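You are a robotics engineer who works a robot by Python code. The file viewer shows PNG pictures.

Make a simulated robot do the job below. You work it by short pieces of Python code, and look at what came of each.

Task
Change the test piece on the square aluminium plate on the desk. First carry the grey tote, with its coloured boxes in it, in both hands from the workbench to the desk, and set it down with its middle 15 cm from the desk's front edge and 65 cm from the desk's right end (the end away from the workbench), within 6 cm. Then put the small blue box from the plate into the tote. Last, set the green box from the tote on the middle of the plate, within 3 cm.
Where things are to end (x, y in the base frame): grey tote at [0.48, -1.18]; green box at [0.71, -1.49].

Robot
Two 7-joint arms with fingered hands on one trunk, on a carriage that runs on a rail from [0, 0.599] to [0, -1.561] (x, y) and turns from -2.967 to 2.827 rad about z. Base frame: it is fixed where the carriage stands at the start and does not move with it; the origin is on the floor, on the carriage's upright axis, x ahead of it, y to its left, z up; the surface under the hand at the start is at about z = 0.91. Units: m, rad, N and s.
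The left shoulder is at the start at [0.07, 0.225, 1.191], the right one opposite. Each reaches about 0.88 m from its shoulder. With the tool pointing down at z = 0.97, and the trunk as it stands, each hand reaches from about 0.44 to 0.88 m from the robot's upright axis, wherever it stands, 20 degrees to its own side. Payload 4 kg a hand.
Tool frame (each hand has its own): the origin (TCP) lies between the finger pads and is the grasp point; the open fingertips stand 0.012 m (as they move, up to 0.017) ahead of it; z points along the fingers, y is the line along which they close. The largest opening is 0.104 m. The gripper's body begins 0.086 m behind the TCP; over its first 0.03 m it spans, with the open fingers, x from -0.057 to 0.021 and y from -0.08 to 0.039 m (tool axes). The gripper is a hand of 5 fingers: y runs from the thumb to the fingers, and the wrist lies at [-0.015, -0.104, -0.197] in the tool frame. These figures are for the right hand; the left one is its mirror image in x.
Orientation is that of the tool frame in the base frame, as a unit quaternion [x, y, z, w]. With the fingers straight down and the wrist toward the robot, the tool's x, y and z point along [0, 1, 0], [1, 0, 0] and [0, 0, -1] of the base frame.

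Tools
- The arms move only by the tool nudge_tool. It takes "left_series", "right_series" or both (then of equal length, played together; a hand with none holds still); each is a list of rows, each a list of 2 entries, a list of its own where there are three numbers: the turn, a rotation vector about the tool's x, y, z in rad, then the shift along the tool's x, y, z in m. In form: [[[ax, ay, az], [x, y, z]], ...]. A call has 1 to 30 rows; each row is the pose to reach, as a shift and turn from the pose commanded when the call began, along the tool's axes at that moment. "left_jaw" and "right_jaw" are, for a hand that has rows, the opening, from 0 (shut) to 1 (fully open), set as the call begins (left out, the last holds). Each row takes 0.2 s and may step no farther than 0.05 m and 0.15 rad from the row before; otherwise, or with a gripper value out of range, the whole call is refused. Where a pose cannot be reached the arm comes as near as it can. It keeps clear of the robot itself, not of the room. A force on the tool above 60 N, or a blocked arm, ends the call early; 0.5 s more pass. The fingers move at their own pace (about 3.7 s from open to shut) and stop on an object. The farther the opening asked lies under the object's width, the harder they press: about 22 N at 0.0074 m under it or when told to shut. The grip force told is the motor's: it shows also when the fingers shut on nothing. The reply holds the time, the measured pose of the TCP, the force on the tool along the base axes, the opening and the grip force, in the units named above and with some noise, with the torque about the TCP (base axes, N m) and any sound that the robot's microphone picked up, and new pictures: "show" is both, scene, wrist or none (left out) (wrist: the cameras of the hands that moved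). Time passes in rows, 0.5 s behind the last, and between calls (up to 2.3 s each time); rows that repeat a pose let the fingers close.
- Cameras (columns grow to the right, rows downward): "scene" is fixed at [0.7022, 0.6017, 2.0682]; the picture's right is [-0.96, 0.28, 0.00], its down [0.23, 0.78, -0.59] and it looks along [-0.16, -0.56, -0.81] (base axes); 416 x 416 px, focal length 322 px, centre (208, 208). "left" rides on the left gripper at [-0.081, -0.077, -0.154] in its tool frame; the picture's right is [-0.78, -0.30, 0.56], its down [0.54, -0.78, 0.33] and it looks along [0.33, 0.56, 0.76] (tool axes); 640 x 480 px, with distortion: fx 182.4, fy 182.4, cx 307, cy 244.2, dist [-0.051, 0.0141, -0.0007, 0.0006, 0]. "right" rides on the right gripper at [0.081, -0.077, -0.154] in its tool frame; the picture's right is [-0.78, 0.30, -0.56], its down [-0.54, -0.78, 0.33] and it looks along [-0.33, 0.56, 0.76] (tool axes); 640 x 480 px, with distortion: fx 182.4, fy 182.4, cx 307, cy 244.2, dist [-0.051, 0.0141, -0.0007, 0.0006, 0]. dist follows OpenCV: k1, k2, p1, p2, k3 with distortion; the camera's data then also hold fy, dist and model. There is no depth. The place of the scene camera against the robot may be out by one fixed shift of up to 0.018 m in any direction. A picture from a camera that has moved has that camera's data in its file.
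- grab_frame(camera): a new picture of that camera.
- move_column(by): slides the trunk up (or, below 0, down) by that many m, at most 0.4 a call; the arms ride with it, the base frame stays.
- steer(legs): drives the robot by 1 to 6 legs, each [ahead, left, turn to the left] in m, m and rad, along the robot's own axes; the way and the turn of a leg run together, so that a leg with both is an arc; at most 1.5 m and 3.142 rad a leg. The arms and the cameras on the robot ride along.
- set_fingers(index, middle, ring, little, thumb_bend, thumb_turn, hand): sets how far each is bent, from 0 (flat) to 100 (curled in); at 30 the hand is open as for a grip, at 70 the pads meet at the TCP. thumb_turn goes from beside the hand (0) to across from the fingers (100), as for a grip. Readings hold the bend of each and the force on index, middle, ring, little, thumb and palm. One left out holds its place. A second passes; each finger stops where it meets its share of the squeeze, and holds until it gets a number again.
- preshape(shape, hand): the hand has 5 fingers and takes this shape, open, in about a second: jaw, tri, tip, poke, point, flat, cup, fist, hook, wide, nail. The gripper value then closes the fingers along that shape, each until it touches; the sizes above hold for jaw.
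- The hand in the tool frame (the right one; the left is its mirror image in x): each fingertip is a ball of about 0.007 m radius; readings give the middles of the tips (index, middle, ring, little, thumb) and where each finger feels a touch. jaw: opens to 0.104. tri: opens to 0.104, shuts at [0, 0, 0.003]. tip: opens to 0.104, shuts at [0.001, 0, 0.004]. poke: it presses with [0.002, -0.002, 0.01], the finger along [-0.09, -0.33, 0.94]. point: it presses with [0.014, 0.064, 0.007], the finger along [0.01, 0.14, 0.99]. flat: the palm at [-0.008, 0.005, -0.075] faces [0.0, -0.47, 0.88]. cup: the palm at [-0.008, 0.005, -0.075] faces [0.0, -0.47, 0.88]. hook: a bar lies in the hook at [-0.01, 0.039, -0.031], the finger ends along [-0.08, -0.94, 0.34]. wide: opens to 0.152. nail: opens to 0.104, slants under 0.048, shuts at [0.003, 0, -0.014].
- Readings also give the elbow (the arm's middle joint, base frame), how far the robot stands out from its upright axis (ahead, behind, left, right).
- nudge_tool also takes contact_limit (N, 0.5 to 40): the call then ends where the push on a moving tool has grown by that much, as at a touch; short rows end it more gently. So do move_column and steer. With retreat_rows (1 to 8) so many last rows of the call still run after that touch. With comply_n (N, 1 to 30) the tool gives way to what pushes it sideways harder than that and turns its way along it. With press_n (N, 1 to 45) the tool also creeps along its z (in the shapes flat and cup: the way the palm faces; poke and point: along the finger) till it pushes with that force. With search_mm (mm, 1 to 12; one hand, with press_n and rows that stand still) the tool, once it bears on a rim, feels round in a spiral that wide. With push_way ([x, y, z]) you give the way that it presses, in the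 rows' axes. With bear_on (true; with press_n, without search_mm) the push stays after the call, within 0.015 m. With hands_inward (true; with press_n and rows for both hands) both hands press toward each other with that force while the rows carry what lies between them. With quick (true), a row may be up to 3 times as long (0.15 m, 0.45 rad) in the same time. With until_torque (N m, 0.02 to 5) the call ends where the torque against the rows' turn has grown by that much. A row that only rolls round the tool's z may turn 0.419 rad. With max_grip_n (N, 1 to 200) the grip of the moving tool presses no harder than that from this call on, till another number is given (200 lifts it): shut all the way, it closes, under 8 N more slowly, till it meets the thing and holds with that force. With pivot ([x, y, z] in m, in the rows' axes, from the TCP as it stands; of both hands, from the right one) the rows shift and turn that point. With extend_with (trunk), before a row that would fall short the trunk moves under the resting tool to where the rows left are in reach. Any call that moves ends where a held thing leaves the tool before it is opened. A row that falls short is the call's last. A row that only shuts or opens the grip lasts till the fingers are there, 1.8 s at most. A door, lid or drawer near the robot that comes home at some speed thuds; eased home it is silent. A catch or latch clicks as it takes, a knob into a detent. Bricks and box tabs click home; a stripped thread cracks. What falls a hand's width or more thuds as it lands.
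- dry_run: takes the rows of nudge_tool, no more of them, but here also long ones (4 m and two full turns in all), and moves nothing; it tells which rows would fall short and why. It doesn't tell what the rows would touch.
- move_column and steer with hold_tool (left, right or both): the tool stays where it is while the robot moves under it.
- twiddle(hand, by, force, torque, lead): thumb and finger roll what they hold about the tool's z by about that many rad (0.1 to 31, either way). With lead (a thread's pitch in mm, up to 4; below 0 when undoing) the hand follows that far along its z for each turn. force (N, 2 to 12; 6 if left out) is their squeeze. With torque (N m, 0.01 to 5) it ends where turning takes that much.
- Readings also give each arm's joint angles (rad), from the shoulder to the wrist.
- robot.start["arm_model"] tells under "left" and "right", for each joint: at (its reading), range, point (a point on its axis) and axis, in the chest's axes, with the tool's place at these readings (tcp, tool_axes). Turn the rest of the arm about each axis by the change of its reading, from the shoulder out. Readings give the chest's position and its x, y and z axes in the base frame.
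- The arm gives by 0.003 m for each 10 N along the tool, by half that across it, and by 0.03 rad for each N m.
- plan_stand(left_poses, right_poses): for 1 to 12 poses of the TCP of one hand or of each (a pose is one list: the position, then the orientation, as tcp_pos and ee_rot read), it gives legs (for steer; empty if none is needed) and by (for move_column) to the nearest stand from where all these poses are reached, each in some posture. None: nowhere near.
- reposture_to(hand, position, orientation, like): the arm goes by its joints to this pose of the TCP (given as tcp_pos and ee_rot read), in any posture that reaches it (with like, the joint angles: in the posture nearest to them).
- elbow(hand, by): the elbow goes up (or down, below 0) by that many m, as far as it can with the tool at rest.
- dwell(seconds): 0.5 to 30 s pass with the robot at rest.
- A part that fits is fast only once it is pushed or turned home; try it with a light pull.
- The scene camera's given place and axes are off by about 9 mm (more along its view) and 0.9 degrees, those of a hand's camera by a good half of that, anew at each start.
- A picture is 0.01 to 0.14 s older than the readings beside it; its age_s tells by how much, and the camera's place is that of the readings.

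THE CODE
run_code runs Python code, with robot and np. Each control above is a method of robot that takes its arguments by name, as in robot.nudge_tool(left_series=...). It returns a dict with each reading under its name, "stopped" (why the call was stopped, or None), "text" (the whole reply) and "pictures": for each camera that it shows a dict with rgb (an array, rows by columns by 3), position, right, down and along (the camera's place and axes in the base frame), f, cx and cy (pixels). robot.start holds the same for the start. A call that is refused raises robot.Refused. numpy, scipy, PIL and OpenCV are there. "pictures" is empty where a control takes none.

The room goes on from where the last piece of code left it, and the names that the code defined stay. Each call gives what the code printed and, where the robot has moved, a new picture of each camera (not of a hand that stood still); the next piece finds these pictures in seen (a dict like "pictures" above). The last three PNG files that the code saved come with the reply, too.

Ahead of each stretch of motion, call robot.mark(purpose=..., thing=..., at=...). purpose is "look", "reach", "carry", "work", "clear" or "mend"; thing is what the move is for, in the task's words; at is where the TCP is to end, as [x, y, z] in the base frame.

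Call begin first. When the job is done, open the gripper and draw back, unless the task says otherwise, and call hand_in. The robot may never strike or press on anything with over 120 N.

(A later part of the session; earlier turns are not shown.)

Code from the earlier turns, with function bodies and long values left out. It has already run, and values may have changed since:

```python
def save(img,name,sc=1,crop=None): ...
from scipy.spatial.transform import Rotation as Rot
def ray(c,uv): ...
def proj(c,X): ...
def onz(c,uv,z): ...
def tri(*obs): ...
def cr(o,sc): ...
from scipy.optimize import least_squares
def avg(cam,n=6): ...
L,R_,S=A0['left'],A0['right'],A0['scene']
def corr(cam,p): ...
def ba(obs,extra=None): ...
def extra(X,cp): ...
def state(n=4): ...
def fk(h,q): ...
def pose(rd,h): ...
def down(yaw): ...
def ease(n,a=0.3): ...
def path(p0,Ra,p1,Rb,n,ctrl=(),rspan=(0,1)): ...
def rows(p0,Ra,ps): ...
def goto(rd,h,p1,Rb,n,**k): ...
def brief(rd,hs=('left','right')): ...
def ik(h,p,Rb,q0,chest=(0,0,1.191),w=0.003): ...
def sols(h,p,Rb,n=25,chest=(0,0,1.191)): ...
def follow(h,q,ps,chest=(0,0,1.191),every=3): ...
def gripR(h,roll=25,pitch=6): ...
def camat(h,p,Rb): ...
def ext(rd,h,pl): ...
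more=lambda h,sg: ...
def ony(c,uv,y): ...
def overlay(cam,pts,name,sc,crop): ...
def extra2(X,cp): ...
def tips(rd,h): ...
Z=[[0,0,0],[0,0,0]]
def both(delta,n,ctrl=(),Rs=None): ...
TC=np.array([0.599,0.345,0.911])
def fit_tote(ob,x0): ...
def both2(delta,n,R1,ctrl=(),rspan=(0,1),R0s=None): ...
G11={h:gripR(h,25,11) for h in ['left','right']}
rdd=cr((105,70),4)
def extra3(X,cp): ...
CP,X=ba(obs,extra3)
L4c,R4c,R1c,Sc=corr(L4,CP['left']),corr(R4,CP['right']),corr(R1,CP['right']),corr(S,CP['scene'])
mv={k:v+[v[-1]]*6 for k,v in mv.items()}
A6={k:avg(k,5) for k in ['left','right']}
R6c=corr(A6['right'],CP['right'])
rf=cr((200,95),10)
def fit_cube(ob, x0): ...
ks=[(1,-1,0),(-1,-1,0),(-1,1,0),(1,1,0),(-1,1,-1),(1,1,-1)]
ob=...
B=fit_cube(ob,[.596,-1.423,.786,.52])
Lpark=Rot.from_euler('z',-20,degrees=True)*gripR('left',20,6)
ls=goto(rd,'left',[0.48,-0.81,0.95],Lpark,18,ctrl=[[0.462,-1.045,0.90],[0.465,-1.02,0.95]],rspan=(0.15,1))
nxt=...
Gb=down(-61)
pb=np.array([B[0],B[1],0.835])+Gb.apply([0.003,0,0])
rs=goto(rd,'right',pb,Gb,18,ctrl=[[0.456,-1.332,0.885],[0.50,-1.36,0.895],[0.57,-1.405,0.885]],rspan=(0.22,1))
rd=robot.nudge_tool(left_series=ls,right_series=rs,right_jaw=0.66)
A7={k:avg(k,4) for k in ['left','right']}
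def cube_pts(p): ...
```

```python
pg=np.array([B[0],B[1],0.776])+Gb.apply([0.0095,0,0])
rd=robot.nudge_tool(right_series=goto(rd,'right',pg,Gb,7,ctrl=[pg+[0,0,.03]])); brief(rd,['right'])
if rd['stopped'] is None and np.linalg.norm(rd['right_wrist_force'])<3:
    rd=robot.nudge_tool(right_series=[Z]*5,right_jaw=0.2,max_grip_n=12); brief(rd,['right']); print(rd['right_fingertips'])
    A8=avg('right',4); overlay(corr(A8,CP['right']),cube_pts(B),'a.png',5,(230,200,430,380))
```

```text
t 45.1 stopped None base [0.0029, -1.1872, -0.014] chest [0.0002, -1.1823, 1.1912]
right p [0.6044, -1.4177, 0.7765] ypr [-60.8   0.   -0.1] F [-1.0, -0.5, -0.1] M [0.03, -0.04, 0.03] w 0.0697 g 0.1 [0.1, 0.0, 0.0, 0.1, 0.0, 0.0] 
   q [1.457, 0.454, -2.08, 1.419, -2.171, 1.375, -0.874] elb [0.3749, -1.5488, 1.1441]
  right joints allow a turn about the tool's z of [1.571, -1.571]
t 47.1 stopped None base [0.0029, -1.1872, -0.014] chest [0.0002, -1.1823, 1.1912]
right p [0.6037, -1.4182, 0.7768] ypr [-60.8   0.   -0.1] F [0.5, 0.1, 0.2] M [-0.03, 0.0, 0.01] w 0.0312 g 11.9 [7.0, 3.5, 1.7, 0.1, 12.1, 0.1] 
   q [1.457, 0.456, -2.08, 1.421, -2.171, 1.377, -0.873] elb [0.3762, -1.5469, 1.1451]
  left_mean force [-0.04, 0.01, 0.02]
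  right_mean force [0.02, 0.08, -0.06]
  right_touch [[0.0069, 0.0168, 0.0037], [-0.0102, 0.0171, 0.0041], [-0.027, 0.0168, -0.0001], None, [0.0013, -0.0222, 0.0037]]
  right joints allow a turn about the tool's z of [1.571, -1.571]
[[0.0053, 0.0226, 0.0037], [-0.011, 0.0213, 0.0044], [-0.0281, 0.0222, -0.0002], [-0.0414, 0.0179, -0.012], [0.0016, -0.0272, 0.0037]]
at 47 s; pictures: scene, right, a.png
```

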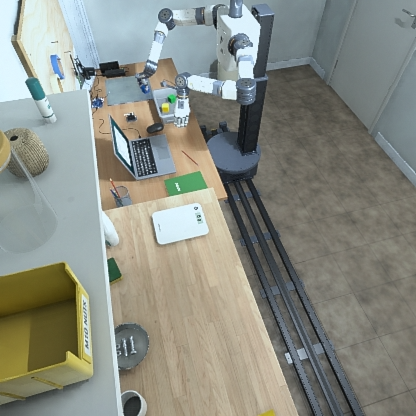

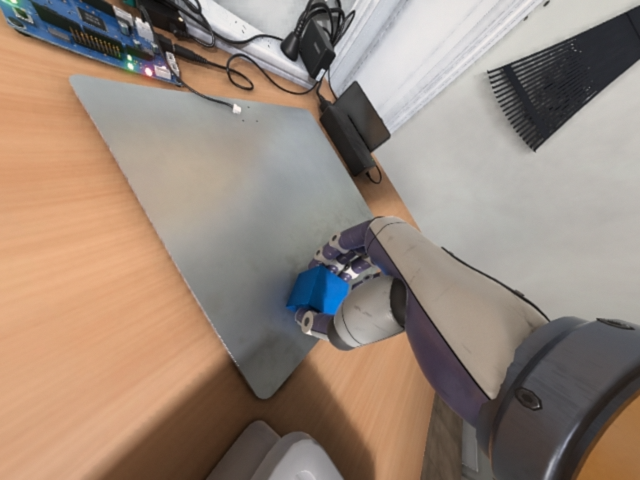

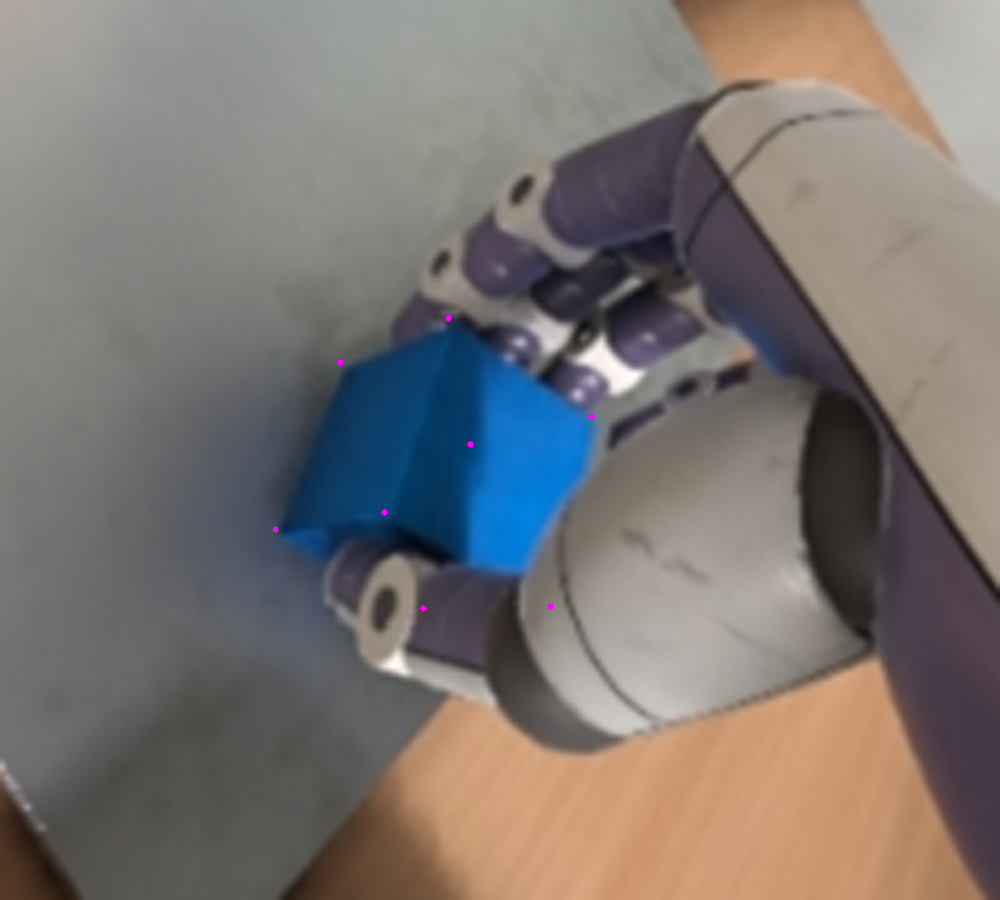

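```python
p0,Ra=pose(rd,'right'); tgt=np.array([0.45,-1.187,0.845])
ps=path(p0,Ra,tgt,down(-90),17,ctrl=[p0+[0,0,.12],[0.57,-1.37,0.92],[0.45,-1.187,0.91]],rspan=(0.12,0.9))
print(np.array([p for p,_ in ps]))
robot.mark(purpose='carry',thing='small blue box',at=[0.45,-1.187,0.773])
rd=robot.nudge_tool(right_series=rows(p0,Ra,ps)); brief(rd,['right'])
A9={k:avg(k,4) for k in ['left','right']}
TM={k:X[k]-TC for k in X if k in ['g1','g2','g3','g4','y1','y2','y3','y4'] or k.startswith('rim')}
for k in list(TM):
    if k[0] in 'gy': TM[k+'b']=TM[k]-[0,0,.04]
overlay(corr(A9['right'],CP['right']),[v+[0.462,-1.19,0.74] for v in TM.values()],'a.png',4,(170,170,430,460))
```

```text
[[ 0.6037 -1.4182  0.7811]
 [ 0.6034 -1.4178  0.7936]
 [ 0.6022 -1.416   0.813 ]
 [ 0.5985 -1.4107  0.8368]
 [ 0.5907 -1.3991  0.8604]
 [ 0.5787 -1.3813  0.8785]
 [ 0.5645 -1.36    0.89  ]
 [ 0.5493 -1.3373  0.8965]
 [ 0.5338 -1.3139  0.8994]
 [ 0.5182 -1.2905  0.8995]
 [ 0.5027 -1.2671  0.8972]
 [ 0.4875 -1.2439  0.8923]
 [ 0.4729 -1.2219  0.8846]
 [ 0.4607 -1.2034  0.8738]
 [ 0.4529 -1.1914  0.8607]
 [ 0.4502 -1.1873  0.8493]
 [ 0.45   -1.187   0.845 ]]
t 51.0 stopped None base [0.0029, -1.1872, -0.014] chest [0.0013, -1.1829, 1.1893]
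right p [0.4502, -1.1879, 0.8431] ypr [-90.    0.1   0.2] F [-0.2, 0.2, -0.5] M [0.03, -0.01, 0.0] w 0.0312 g 11.8 [6.5, 3.5, 1.9, 0.0, 12.0, 0.1] 
   q [1.459, -0.028, -1.895, 1.489, -1.684, 1.885, -0.035] elb [0.4041, -1.3858, 1.1467]
  right_touch [[0.0072, 0.018, 0.0037], [-0.0108, 0.0169, 0.0041], [-0.0278, 0.0158, 0.0004], None, [0.0002, -0.0234, 0.0033]]
  right joints allow a turn about the tool's z of [3.316, -2.967]
at 51 s; pictures: scene, right, a.png
```

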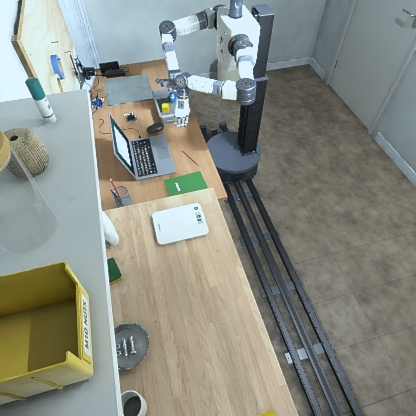

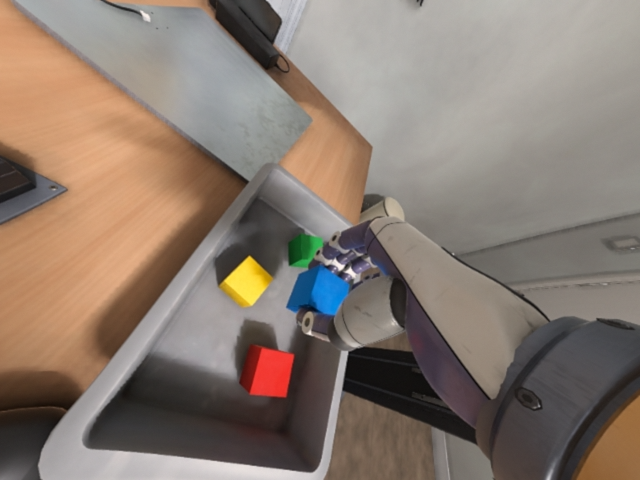

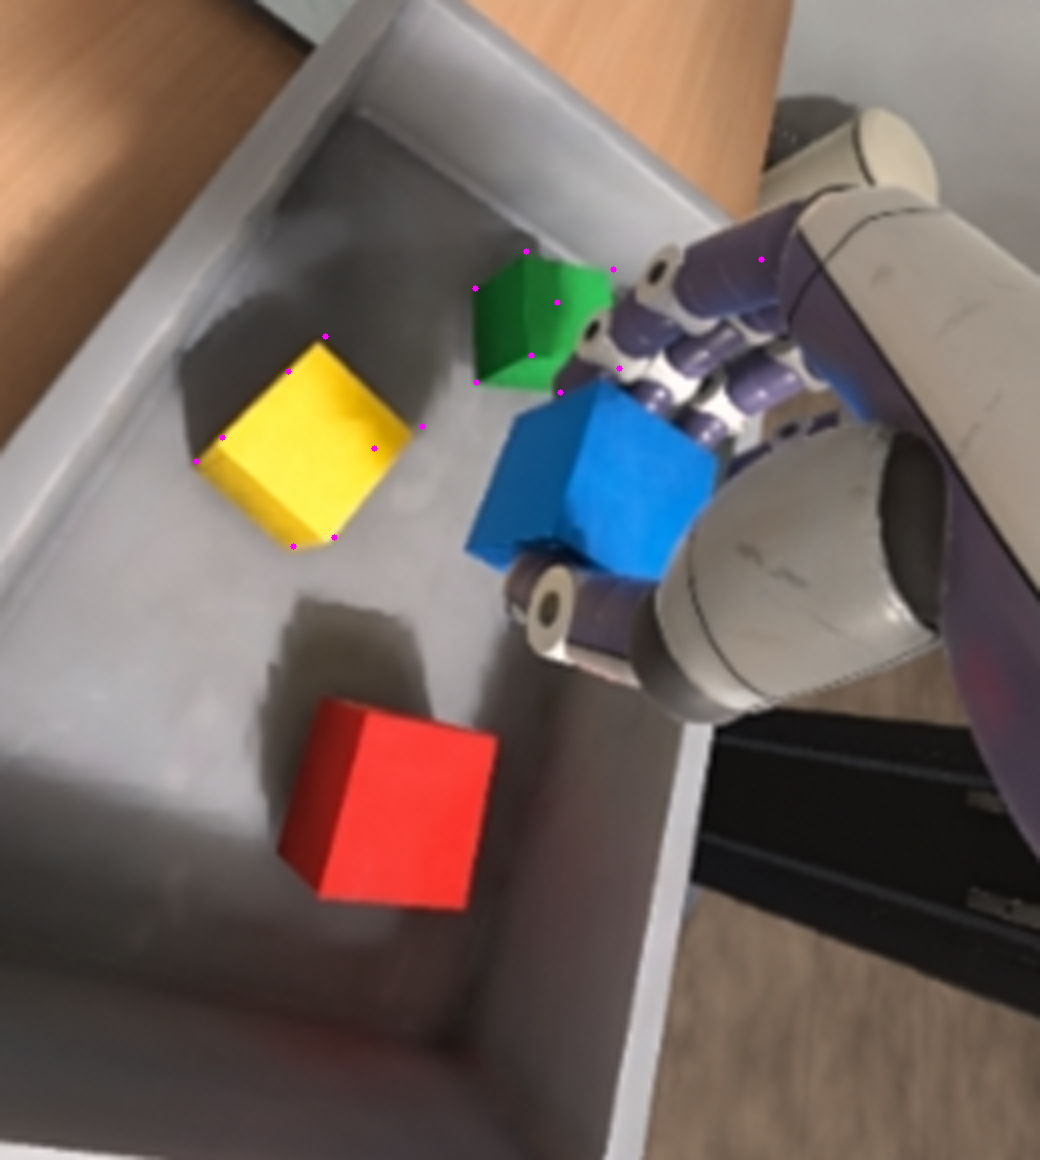

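```python
R9c=corr(A9['right'],CP['right']); rg=cr((170,170),4)
print('red',[onz(R9c,rg(*u),.7845) for u in [(366,709),(498,737),(465,910),(319,899)]])
print('yellow',[onz(R9c,rg(*u),.7845) for u in [(321,340),(218,441),(330,541),(418,430)]])
print('green',[onz(R9c,rg(*u),.7845) for u in [(524,254),(528,358),(611,270)]])
print('rim near inner',[onz(R9c,rg(*u),.812) for u in [(684,740),(606,1150)]], 'far inner',onz(R9c,(84,446),.812),onz(R9c,(275,167),.812))
```

```text
red [array([ 0.4565, -1.1247,  0.7845]), array([ 0.4159, -1.1303,  0.7845]), array([ 0.41  , -1.0904,  0.7845]), array([ 0.4496, -1.0844,  0.7845])]
yellow [array([ 0.5133, -1.2076,  0.7845]), array([ 0.5234, -1.1683,  0.7845]), array([ 0.4845, -1.1584,  0.7845]), array([ 0.4748, -1.1984,  0.7845])]
green [array([ 0.4656, -1.2773,  0.7845]), array([ 0.4492, -1.2409,  0.7845]), array([ 0.4292, -1.2959,  0.7845])]
rim near inner [array([ 0.373 , -1.1455,  0.812 ]), array([ 0.3734, -1.06  ,  0.812 ])] far inner [ 0.542  -1.0503  0.812 ] [ 0.5468 -1.3236  0.812 ]
at 51 s; pictures: none, as the robot has not moved
```

```python
tgt=np.array([0.449,-1.183,0.7685])
rd=robot.nudge_tool(right_series=goto(rd,'right',tgt,down(-90),12,ctrl=[tgt+[0,0,.05]]),contact_limit=3); brief(rd,['right'])
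if rd['right_tcp_pos'][2]<0.7765:
    robot.mark(purpose='clear',thing='small blue box',at=[0.449,-1.183,0.85])
    rd=robot.nudge_tool(right_series=[Z]*2,right_jaw=0.52); brief(rd,['right']); print(rd['right_fingertips'])
```

```text
t 54.6 stopped None base [0.0029, -1.1872, -0.014] chest [-0.0008, -1.1849, 1.1913]
right p [0.4502, -1.1838, 0.771] ypr [-89.9  -0.3   0.1] F [0.3, 0.0, 1.8] M [-0.03, 0.04, 0.02] w 0.0319 g 12.0 [7.3, 3.5, 1.8, 0.1, 12.4, 0.0] 
   q [1.173, -0.04, -1.777, 1.335, -2.005, 1.955, -0.126] elb [0.3771, -1.3797, 1.0548]
  right_touch [[0.006, 0.0167, 0.0042], [-0.0102, 0.0161, 0.0037], [-0.0276, 0.0158, 0.0002], None, [-0.0003, -0.024, 0.0034]]
  right joints allow a turn about the tool's z of [3.84, -3.142]
t 56.0 stopped None base [0.0029, -1.1872, -0.014] chest [-0.0007, -1.1848, 1.1912]
right p [0.4484, -1.1829, 0.7686] ypr [-89.9  -0.3  -0. ] F [-0.5, -0.1, 0.9] M [0.0, -0.02, 0.01] w 0.0544 g 0.1 [0.0, 0.0, 0.0, 0.0, 0.0, 0.1] 
   q [1.173, -0.04, -1.778, 1.333, -2.005, 1.953, -0.126] elb [0.3789, -1.3822, 1.0557]
  left_mean force [-0.14, 0.2, -0.05]
  right_mean force [0.09, -0.07, 0.86]
  right joints allow a turn about the tool's z of [3.84, -3.142]
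[[0.006, 0.0341, 0.0041], [-0.0107, 0.0336, 0.0032], [-0.0279, 0.0354, -0.0003], [-0.042, 0.0355, -0.0124], [-0.0005, -0.0352, 0.0034]]
at 56 s; pictures: scene, right
```

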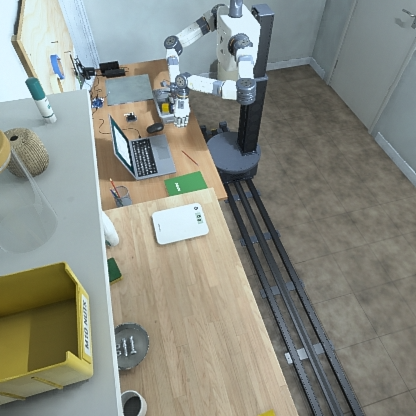

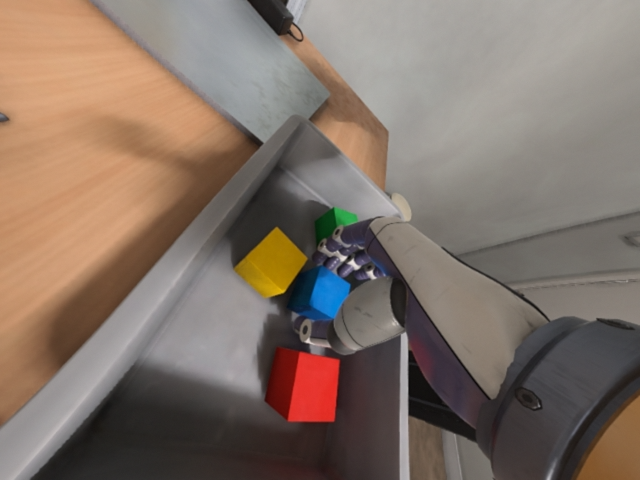

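```python
A10=avg('right',3); R10c=corr(A10,CP['right']); p0,Ra=pose(rd,'right')
for uv in [(297,338),(310,345),(329,347),(340,354),(352,352),(380,343)]:
    o,dv=ray(R10c,uv); o=Ra.inv().apply(o-p0); dv=Ra.inv().apply(dv); print(uv,o+dv*(0-o[0])/dv[0])
GC=np.array([0.4392,-1.2684,0.7845,np.radians(25),0.04]); Gg=down(25)
pgg=np.array([GC[0],GC[1],0.773])+Gg.apply([0.0095,0.002,0])
n=27
ps=path(p0,Ra,pgg+[0,0,.062],Ra,n,ctrl=[p0+[0,0,.09],p0+[0,-.005,.115],pgg+[0,0,.12]])
ew=np.r_[np.zeros(6),ease(n-6,0.25)]
ps=[(p,Rot.from_euler('z',115*w,degrees=True)*down(-90)) for (p,_),w in zip(ps,ew)]
print(np.c_[[p for p,_ in ps],ew*115][4:16])
rs=rows(p0,Ra,ps)
print(robot.dry_run(right_series=rs+ext(rd,'right',[(pgg,Gg)]))['text'])
q=follow('right',np.array(rd['right_joint angles']),ps+[(pgg,Gg)],chest=np.array(rd['chest position']),every=7)
```

```text
(297, 338) [ 0.     -0.0478  0.0083]
(310, 345) [ 0.     -0.0517 -0.0139]
(329, 347) [ 0.     -0.051  -0.0365]
(340, 354) [ 0.     -0.0541 -0.0483]
(352, 352) [ 0.     -0.0519 -0.0579]
(380, 343) [ 0.     -0.0455 -0.0766]
[[ 0.4484 -1.183   0.7882  0.    ]
 [ 0.4484 -1.1832  0.7958  0.    ]
 [ 0.4483 -1.1836  0.8041  0.9937]
 [ 0.4483 -1.1842  0.8127  3.8865]
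 [ 0.4482 -1.185   0.8214  8.4213]
 [ 0.448  -1.1863  0.83   14.1952]
 [ 0.4478 -1.1882  0.8386 20.6952]
 [ 0.4474 -1.1909  0.8469 27.3857]
 [ 0.4469 -1.1946  0.8547 34.0777]
 [ 0.4462 -1.1996  0.8619 40.7698]
 [ 0.4452 -1.2059  0.8678 47.4619]
 [ 0.4441 -1.2135  0.8719 54.154 ]]
every row is in reach
right fingertips at the last pose, as now bent (base frame): [[0.466, -1.239, 0.769], [0.473, -1.254, 0.769], [0.481, -1.269, 0.773], [0.488, -1.281, 0.785], [0.406, -1.273, 0.77]]
6 [ 1.25 -0.01 -1.76  1.43 -1.93  1.99 -0.1 ] 0.0 [ 0.39 -1.39  1.08]
13 [ 1.46  0.13 -1.87  1.85 -2.09  1.87 -0.52] 0.0 [ 0.41 -1.44  1.15]
20 [ 1.62  0.46 -2.11  2.22 -2.49  1.38 -1.1 ] 0.0 [ 0.38 -1.55  1.2 ]
27 [ 1.46  0.58 -2.23  2.08 -2.84  0.94 -1.45] 0.0001 [ 0.36 -1.58  1.15]
at 56 s; pictures: scene
```

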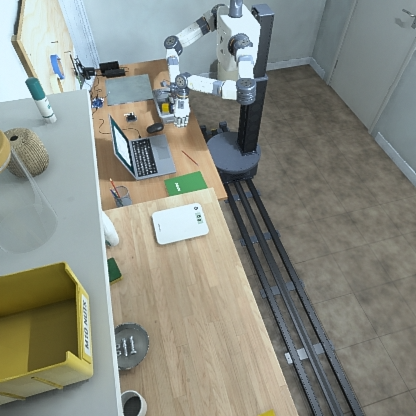

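```python
robot.mark(purpose='reach',thing='green box',at=pgg.tolist())
rd=robot.nudge_tool(right_series=rs,right_jaw=0.57); brief(rd,['right'])
A11=avg('right',4); overlay(corr(A11,CP['right']),cube_pts(GC),'a.png',5,(230,200,430,380))
```

```text
t 61.9 stopped None base [0.0029, -1.1872, -0.014] chest [-0.0009, -1.1849, 1.1918]
right p [0.4389, -1.259, 0.8353] ypr [24.7 -0.4  0.2] F [-0.2, 0.1, 0.1] M [-0.02, 0.0, 0.0] w 0.0589 g 0.1 [0.0, 0.0, 0.0, 0.0, 0.1, 0.0] 
   q [1.587, 0.628, -2.168, 2.197, -2.683, 0.981, -1.536] elb [0.3476, -1.5998, 1.1833]
  right joints allow a turn about the tool's z of [5.411, -0.698]
at 62 s; pictures: scene, right, a.png
```

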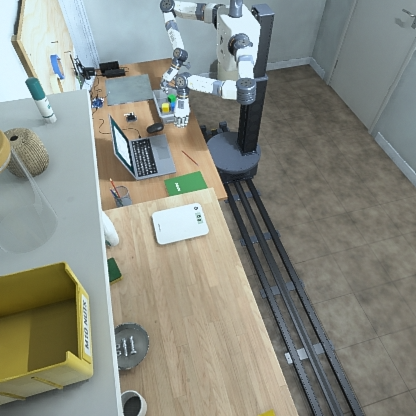

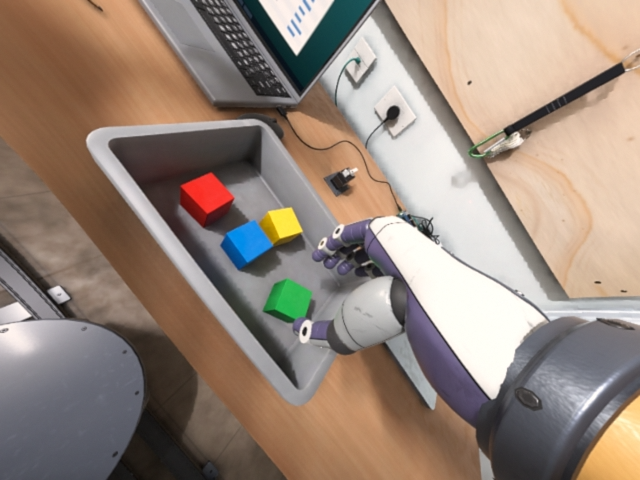

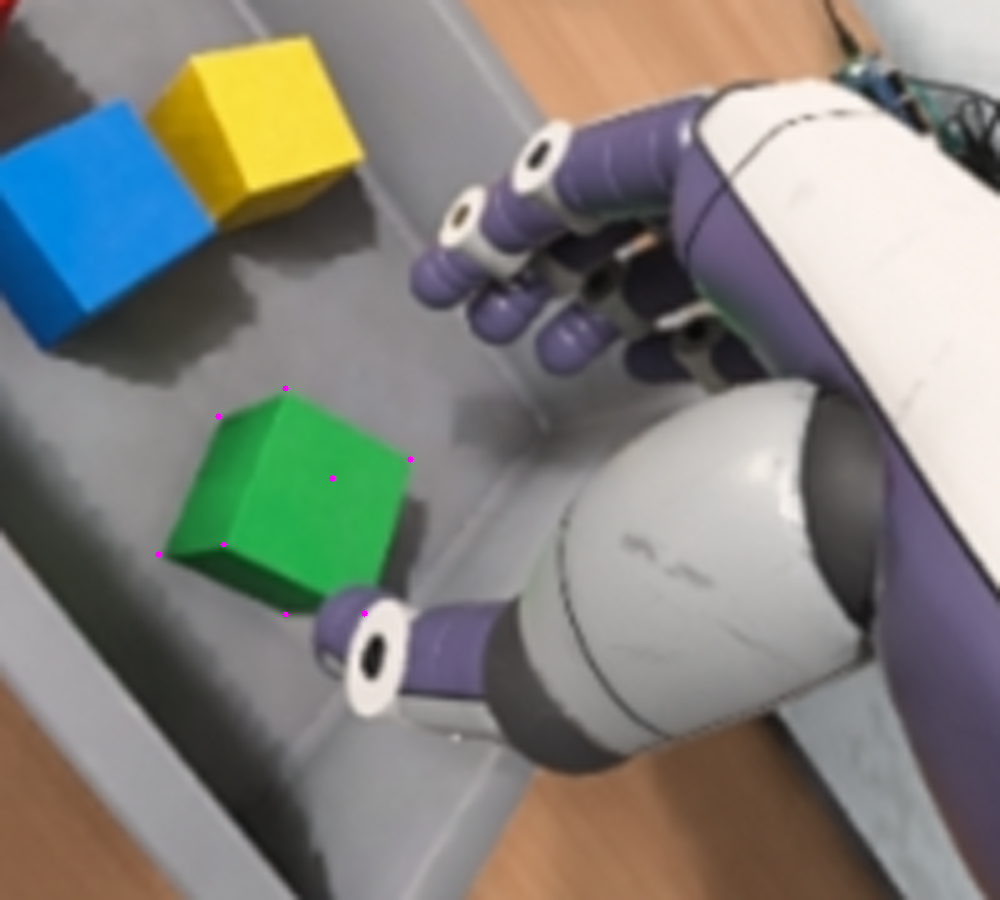

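```python
pgg=np.array([GC[0],GC[1],0.772])+Gg.apply([0.009,0.001,0])
rd=robot.nudge_tool(right_series=goto(rd,'right',pgg,Gg,8,ctrl=[pgg+[0,0,.04]])); brief(rd,['right'])
if rd['stopped'] is None and np.linalg.norm(rd['right_wrist_force'])<3:
    rd=robot.nudge_tool(right_series=[Z]*4,right_jaw=0.2,max_grip_n=12); brief(rd,['right']); print(rd['right_fingertips'])
    A12=avg('right',4); overlay(corr(A12,CP['right']),cube_pts(GC),'a.png',5,(230,200,430,380))
pc=[onz(R4c,rdd(*u),.749) for u in [(122,434),(463,63),(855,380)]]; print(pc,(pc[0]+pc[2])/2)
R7c=corr(A7['right'],CP['right']); pc=[onz(R7c,u,.749) for u in [(87,130),(291,131),(239,383)]]; print(pc,(pc[1]+pc[2])/2)
```

```text
t 63.9 stopped None base [0.0029, -1.1872, -0.014] chest [0.001, -1.1838, 1.1905]
right p [0.4351, -1.2591, 0.7722] ypr [25.2  0.1 -0.2] F [-0.2, 0.3, -0.6] M [0.04, -0.01, -0.01] w 0.0589 g 0.0 [0.0, 0.1, 0.1, 0.0, 0.0, 0.0] 
   q [1.382, 0.616, -2.136, 2.082, -2.829, 0.967, -1.557] elb [0.3438, -1.5974, 1.127]
  right joints allow a turn about the tool's z of [6.109, -0.873]
t 65.5 stopped None base [0.0029, -1.1872, -0.014] chest [0.0011, -1.1838, 1.1905]
right p [0.435, -1.2591, 0.7722] ypr [25.2  0.2 -0.1] F [0.5, 0.0, 0.5] M [0.0, 0.02, -0.03] w 0.0347 g 12.0 [6.3, 3.7, 1.7, 0.0, 11.7, 0.1] 
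   q [1.382, 0.616, -2.136, 2.084, -2.829, 0.967, -1.557] elb [0.3437, -1.597, 1.1255]
  left_mean force [-0.08, -0.01, 0.33]
  right_mean force [-0.05, 0.02, 0.29]
  right_touch [[0.0057, 0.02, 0.0035], [-0.0107, 0.0193, 0.0045], [-0.0274, 0.0181, 0.0002], None, [0.0015, -0.021, 0.0022]]
  right joints allow a turn about the tool's z of [6.109, -0.873]
[[0.005, 0.0257, 0.0033], [-0.0114, 0.0241, 0.0037], [-0.028, 0.0229, -0.0003], [-0.0425, 0.0209, -0.0122], [0.0016, -0.026, 0.0032]]
[array([ 0.8673, -1.3412,  0.749 ]), array([ 0.8605, -1.6463,  0.749 ]), array([ 0.5481, -1.6379,  0.749 ])] [ 0.7077 -1.4895  0.749 ]
[array([ 0.8682, -1.3392,  0.749 ]), array([ 0.8588, -1.6462,  0.749 ]), array([ 0.5556, -1.3297,  0.749 ])] [ 0.7072 -1.4879  0.749 ]
at 66 s; pictures: scene, right, a.png
```

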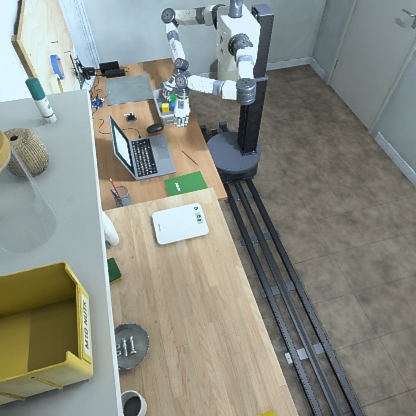

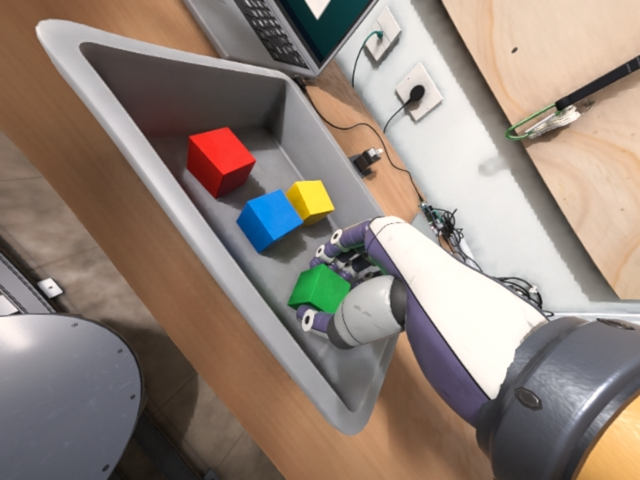

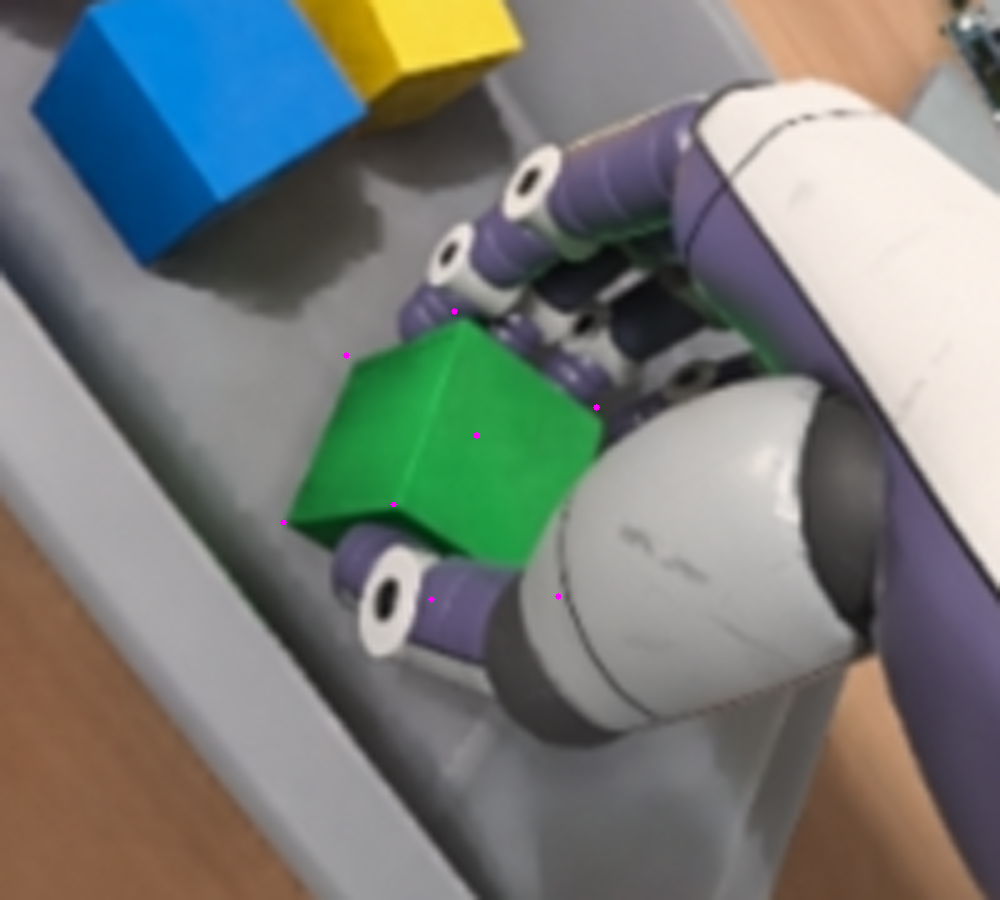

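```python
Gp=down(-1.5); pp=np.array([0.708,-1.489,0.777])+Gp.apply([0.011,0.001,0])
p0,Ra=pose(rd,'right')
ps=path(p0,Ra,pp+[0,0,.016],Gp,22,ctrl=[p0+[0,0,.12],p0+[0.01,-.005,.16],pp+[-.01,0.01,.14],pp+[0,0,.08]],rspan=(0.15,0.85))
print(np.array([p for p,_ in ps])[2:12])
rs=rows(p0,Ra,ps); d=robot.dry_run(right_series=rs); print(d['text'][:60])
if d['text'].startswith('every row'):
    robot.mark(purpose='carry',thing='green box',at=pp.tolist())
    rd=robot.nudge_tool(right_series=rs); brief(rd,['right'])
    if rd['stopped'] is None:
        rd=robot.nudge_tool(right_series=goto(rd,'right',pp-[0,0,.005],Gp,6),contact_limit=2.5); brief(rd,['right'])
```

```text
[[ 0.4356 -1.2595  0.8012]
 [ 0.4376 -1.261   0.8219]
 [ 0.4436 -1.2655  0.8454]
 [ 0.4564 -1.2753  0.8672]
 [ 0.4748 -1.2898  0.8827]
 [ 0.4956 -1.3062  0.8923]
 [ 0.5174 -1.3234  0.8978]
 [ 0.5394 -1.3409  0.9003]
 [ 0.5615 -1.3585  0.9006]
 [ 0.5835 -1.3761  0.899 ]]
every row is in reach
right fingertips at the last pose, as 
t 70.3 stopped None base [0.0029, -1.1872, -0.014] chest [0.0011, -1.1838, 1.1904]
right p [0.709, -1.4785, 0.7916] ypr [-1.5  0.2 -0.2] F [-0.3, 0.3, -0.2] M [0.0, 0.02, -0.02] w 0.0344 g 11.8 [5.9, 4.1, 1.9, 0.1, 11.8, 0.0] 
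   q [1.482, 0.611, -2.101, 1.122, -1.979, 0.513, -2.194] elb [0.3512, -1.5929, 1.1543]
  right_touch [[0.0058, 0.0186, 0.0037], [-0.011, 0.0193, 0.0045], [-0.0275, 0.0186, 0.0004], None, [-0.0015, -0.0211, 0.0029]]
  right joints allow a turn about the tool's z of [1.396, 0.0]
t 72.0 stopped stopped in row 6 (right hand): the force on the tool changed by as much as was asked; the commanded pose now lies on the row's line, as far along as the tool got base [0.0029, -1.1872, -0.014] chest [-0.0003, -1.1839, 1.1919]
right p [0.7091, -1.4778, 0.7772] ypr [-1.6  0.2 -0.2] F [0.0, -0.4, 0.0] M [0.02, -0.03, 0.0] w 0.0343 g 12.6 [6.2, 4.0, 1.6, 0.0, 11.6, 0.1] 
   q [1.461, 0.588, -2.131, 1.089, -1.984, 0.478, -2.169] elb [0.3539, -1.5877, 1.1483]
  right_touch [[0.0062, 0.0189, 0.0037], [-0.0112, 0.019, 0.0043], [-0.0279, 0.0176, -0.0007], None, [-0.0001, -0.0212, 0.0028]]
  right joints allow a turn about the tool's z of [1.396, 0.0]
  stopped in row 6 (right hand) the force on the tool changed by as much as was asked; the commanded pose now lies on the row's line, as far along as the tool got
at 72 s; pictures: scene, right
```

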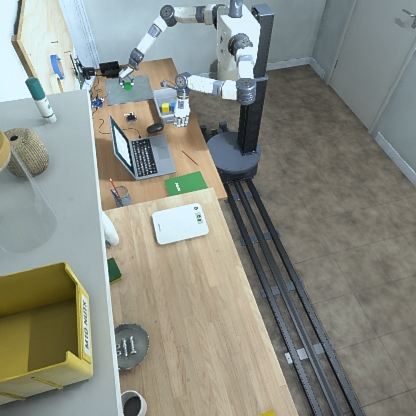

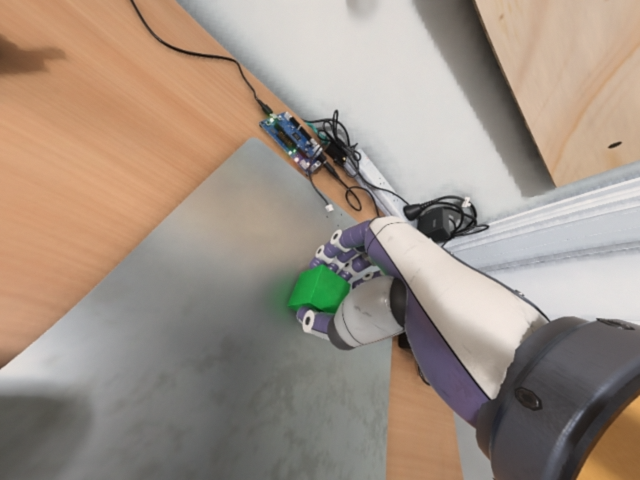

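```python
p0,Ra=pose(rd,'right'); end=np.array([0.57,-1.50,0.96])
rs=[Z]*4+goto(rd,'right',end,down(-15),15,ctrl=[p0+[0,0,.09],p0+[-.01,0,.16]],rspan=(0.3,1))
d=robot.dry_run(right_series=rs); print(d['text'][:60])
if d['text'].startswith('every row'):
    robot.mark(purpose='clear',thing='green box',at=end.tolist())
    rd=robot.nudge_tool(right_series=rs,right_jaw=1.0); brief(rd)
    A13={k:avg(k,4) for k in ['left','right','scene']}
    Rc=corr(A13['right'],CP['right'])
    overlay(Rc,cube_pts(np.array([0.708,-1.489,0.789,np.radians(-1.5),0.04]))+[TM[k]+[0.462,-1.19,0.74] for k in TM if k.startswith('rim')],'a.png',2,(0,0,640,480))
    save(np.hstack([S['rgb'][45:215,80:220],A13['scene']['rgb'][45:215,80:220]]),'b.png',5)
```

```text
every row is in reach
right fingertips at the last pose, as 
t 77.4 stopped None base [0.0029, -1.1872, -0.014] chest [0.0, -1.1835, 1.1903]
left p [0.4805, -0.8115, 0.9494] ypr [67.8 20.  -6.8] F [-0.3, 0.4, 0.0] M [0.01, 0.0, 0.0] w 0.0586 g 0.1 [0.0, 0.0, 0.0, 0.1, 0.0, 0.1] 
   q [1.482, 1.335, -1.539, 2.025, 1.211, -1.532, 1.955] elb [0.1761, -0.6358, 1.1811]
right p [0.5697, -1.5019, 0.9605] ypr [-15.   -0.3   0. ] F [0.4, 0.0, 0.8] M [0.02, -0.01, 0.03] w 0.1033 g 0.2 [0.1, 0.0, 0.0, 0.0, 0.0, 0.1] 
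   q [1.93, 1.056, -2.124, 1.946, -2.155, 1.049, -1.792] elb [0.2378, -1.6997, 1.2457]
  right joints allow a turn about the tool's z of [5.411, -0.698]
at 77 s; pictures: scene, right, a.png, b.png
```

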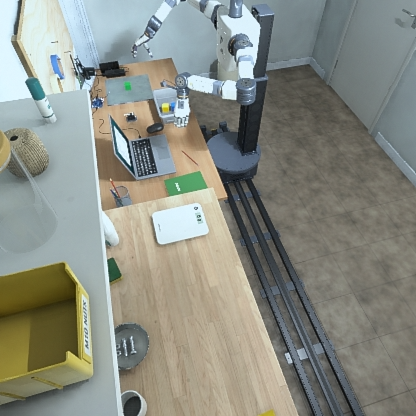

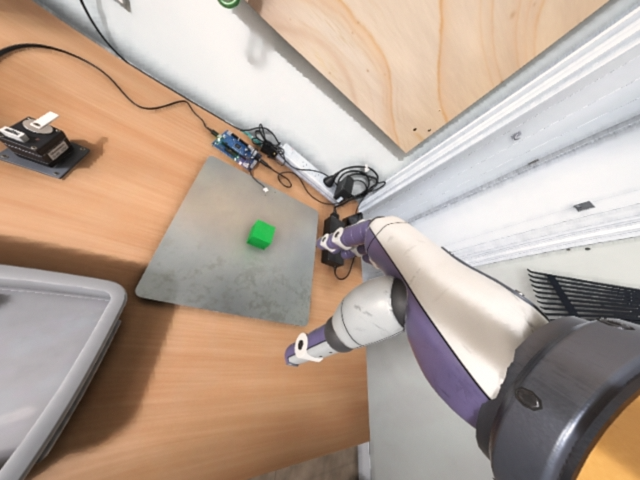

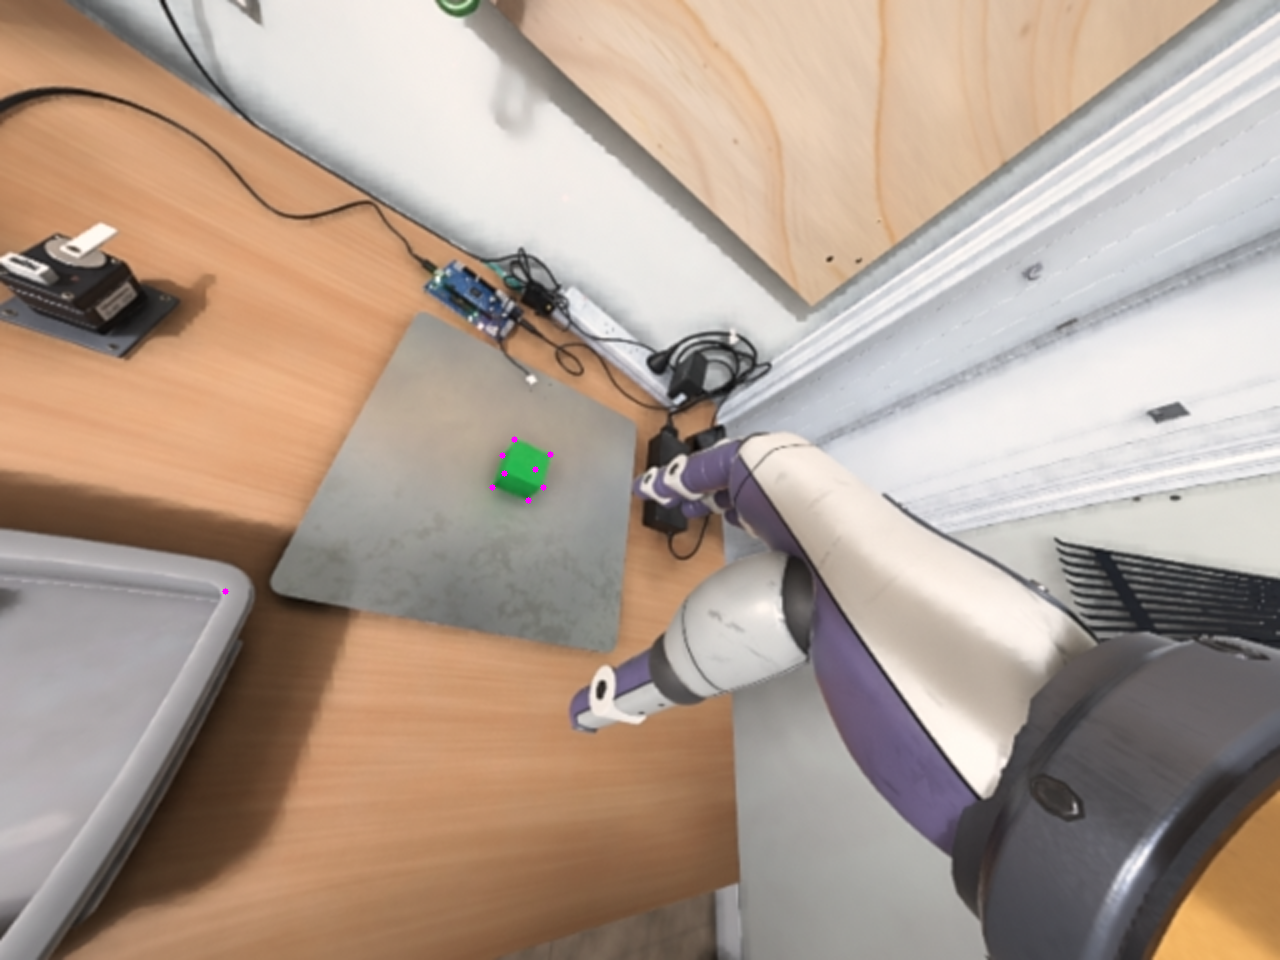

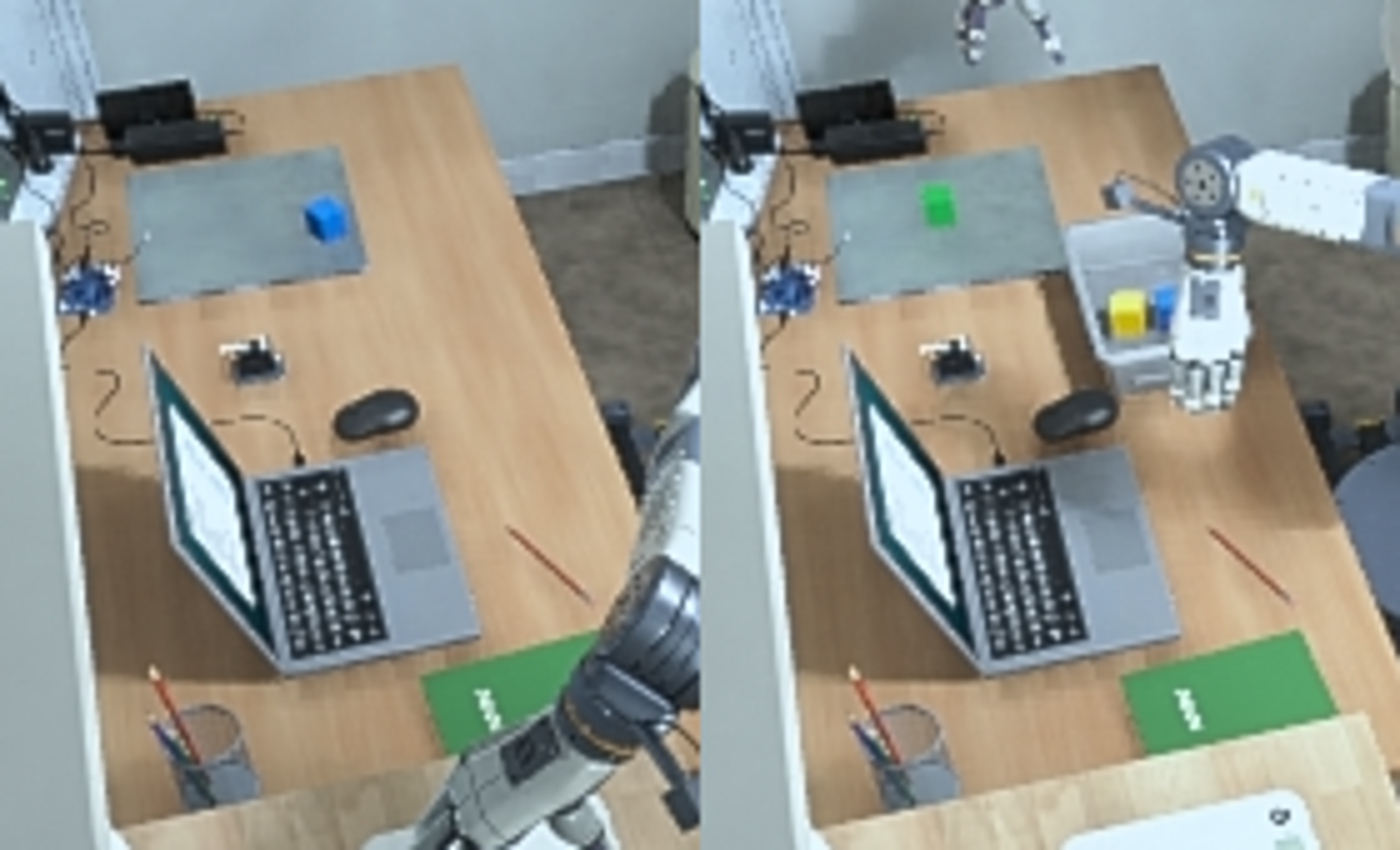

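Request:
hand_in()

```text
Handed in.
```

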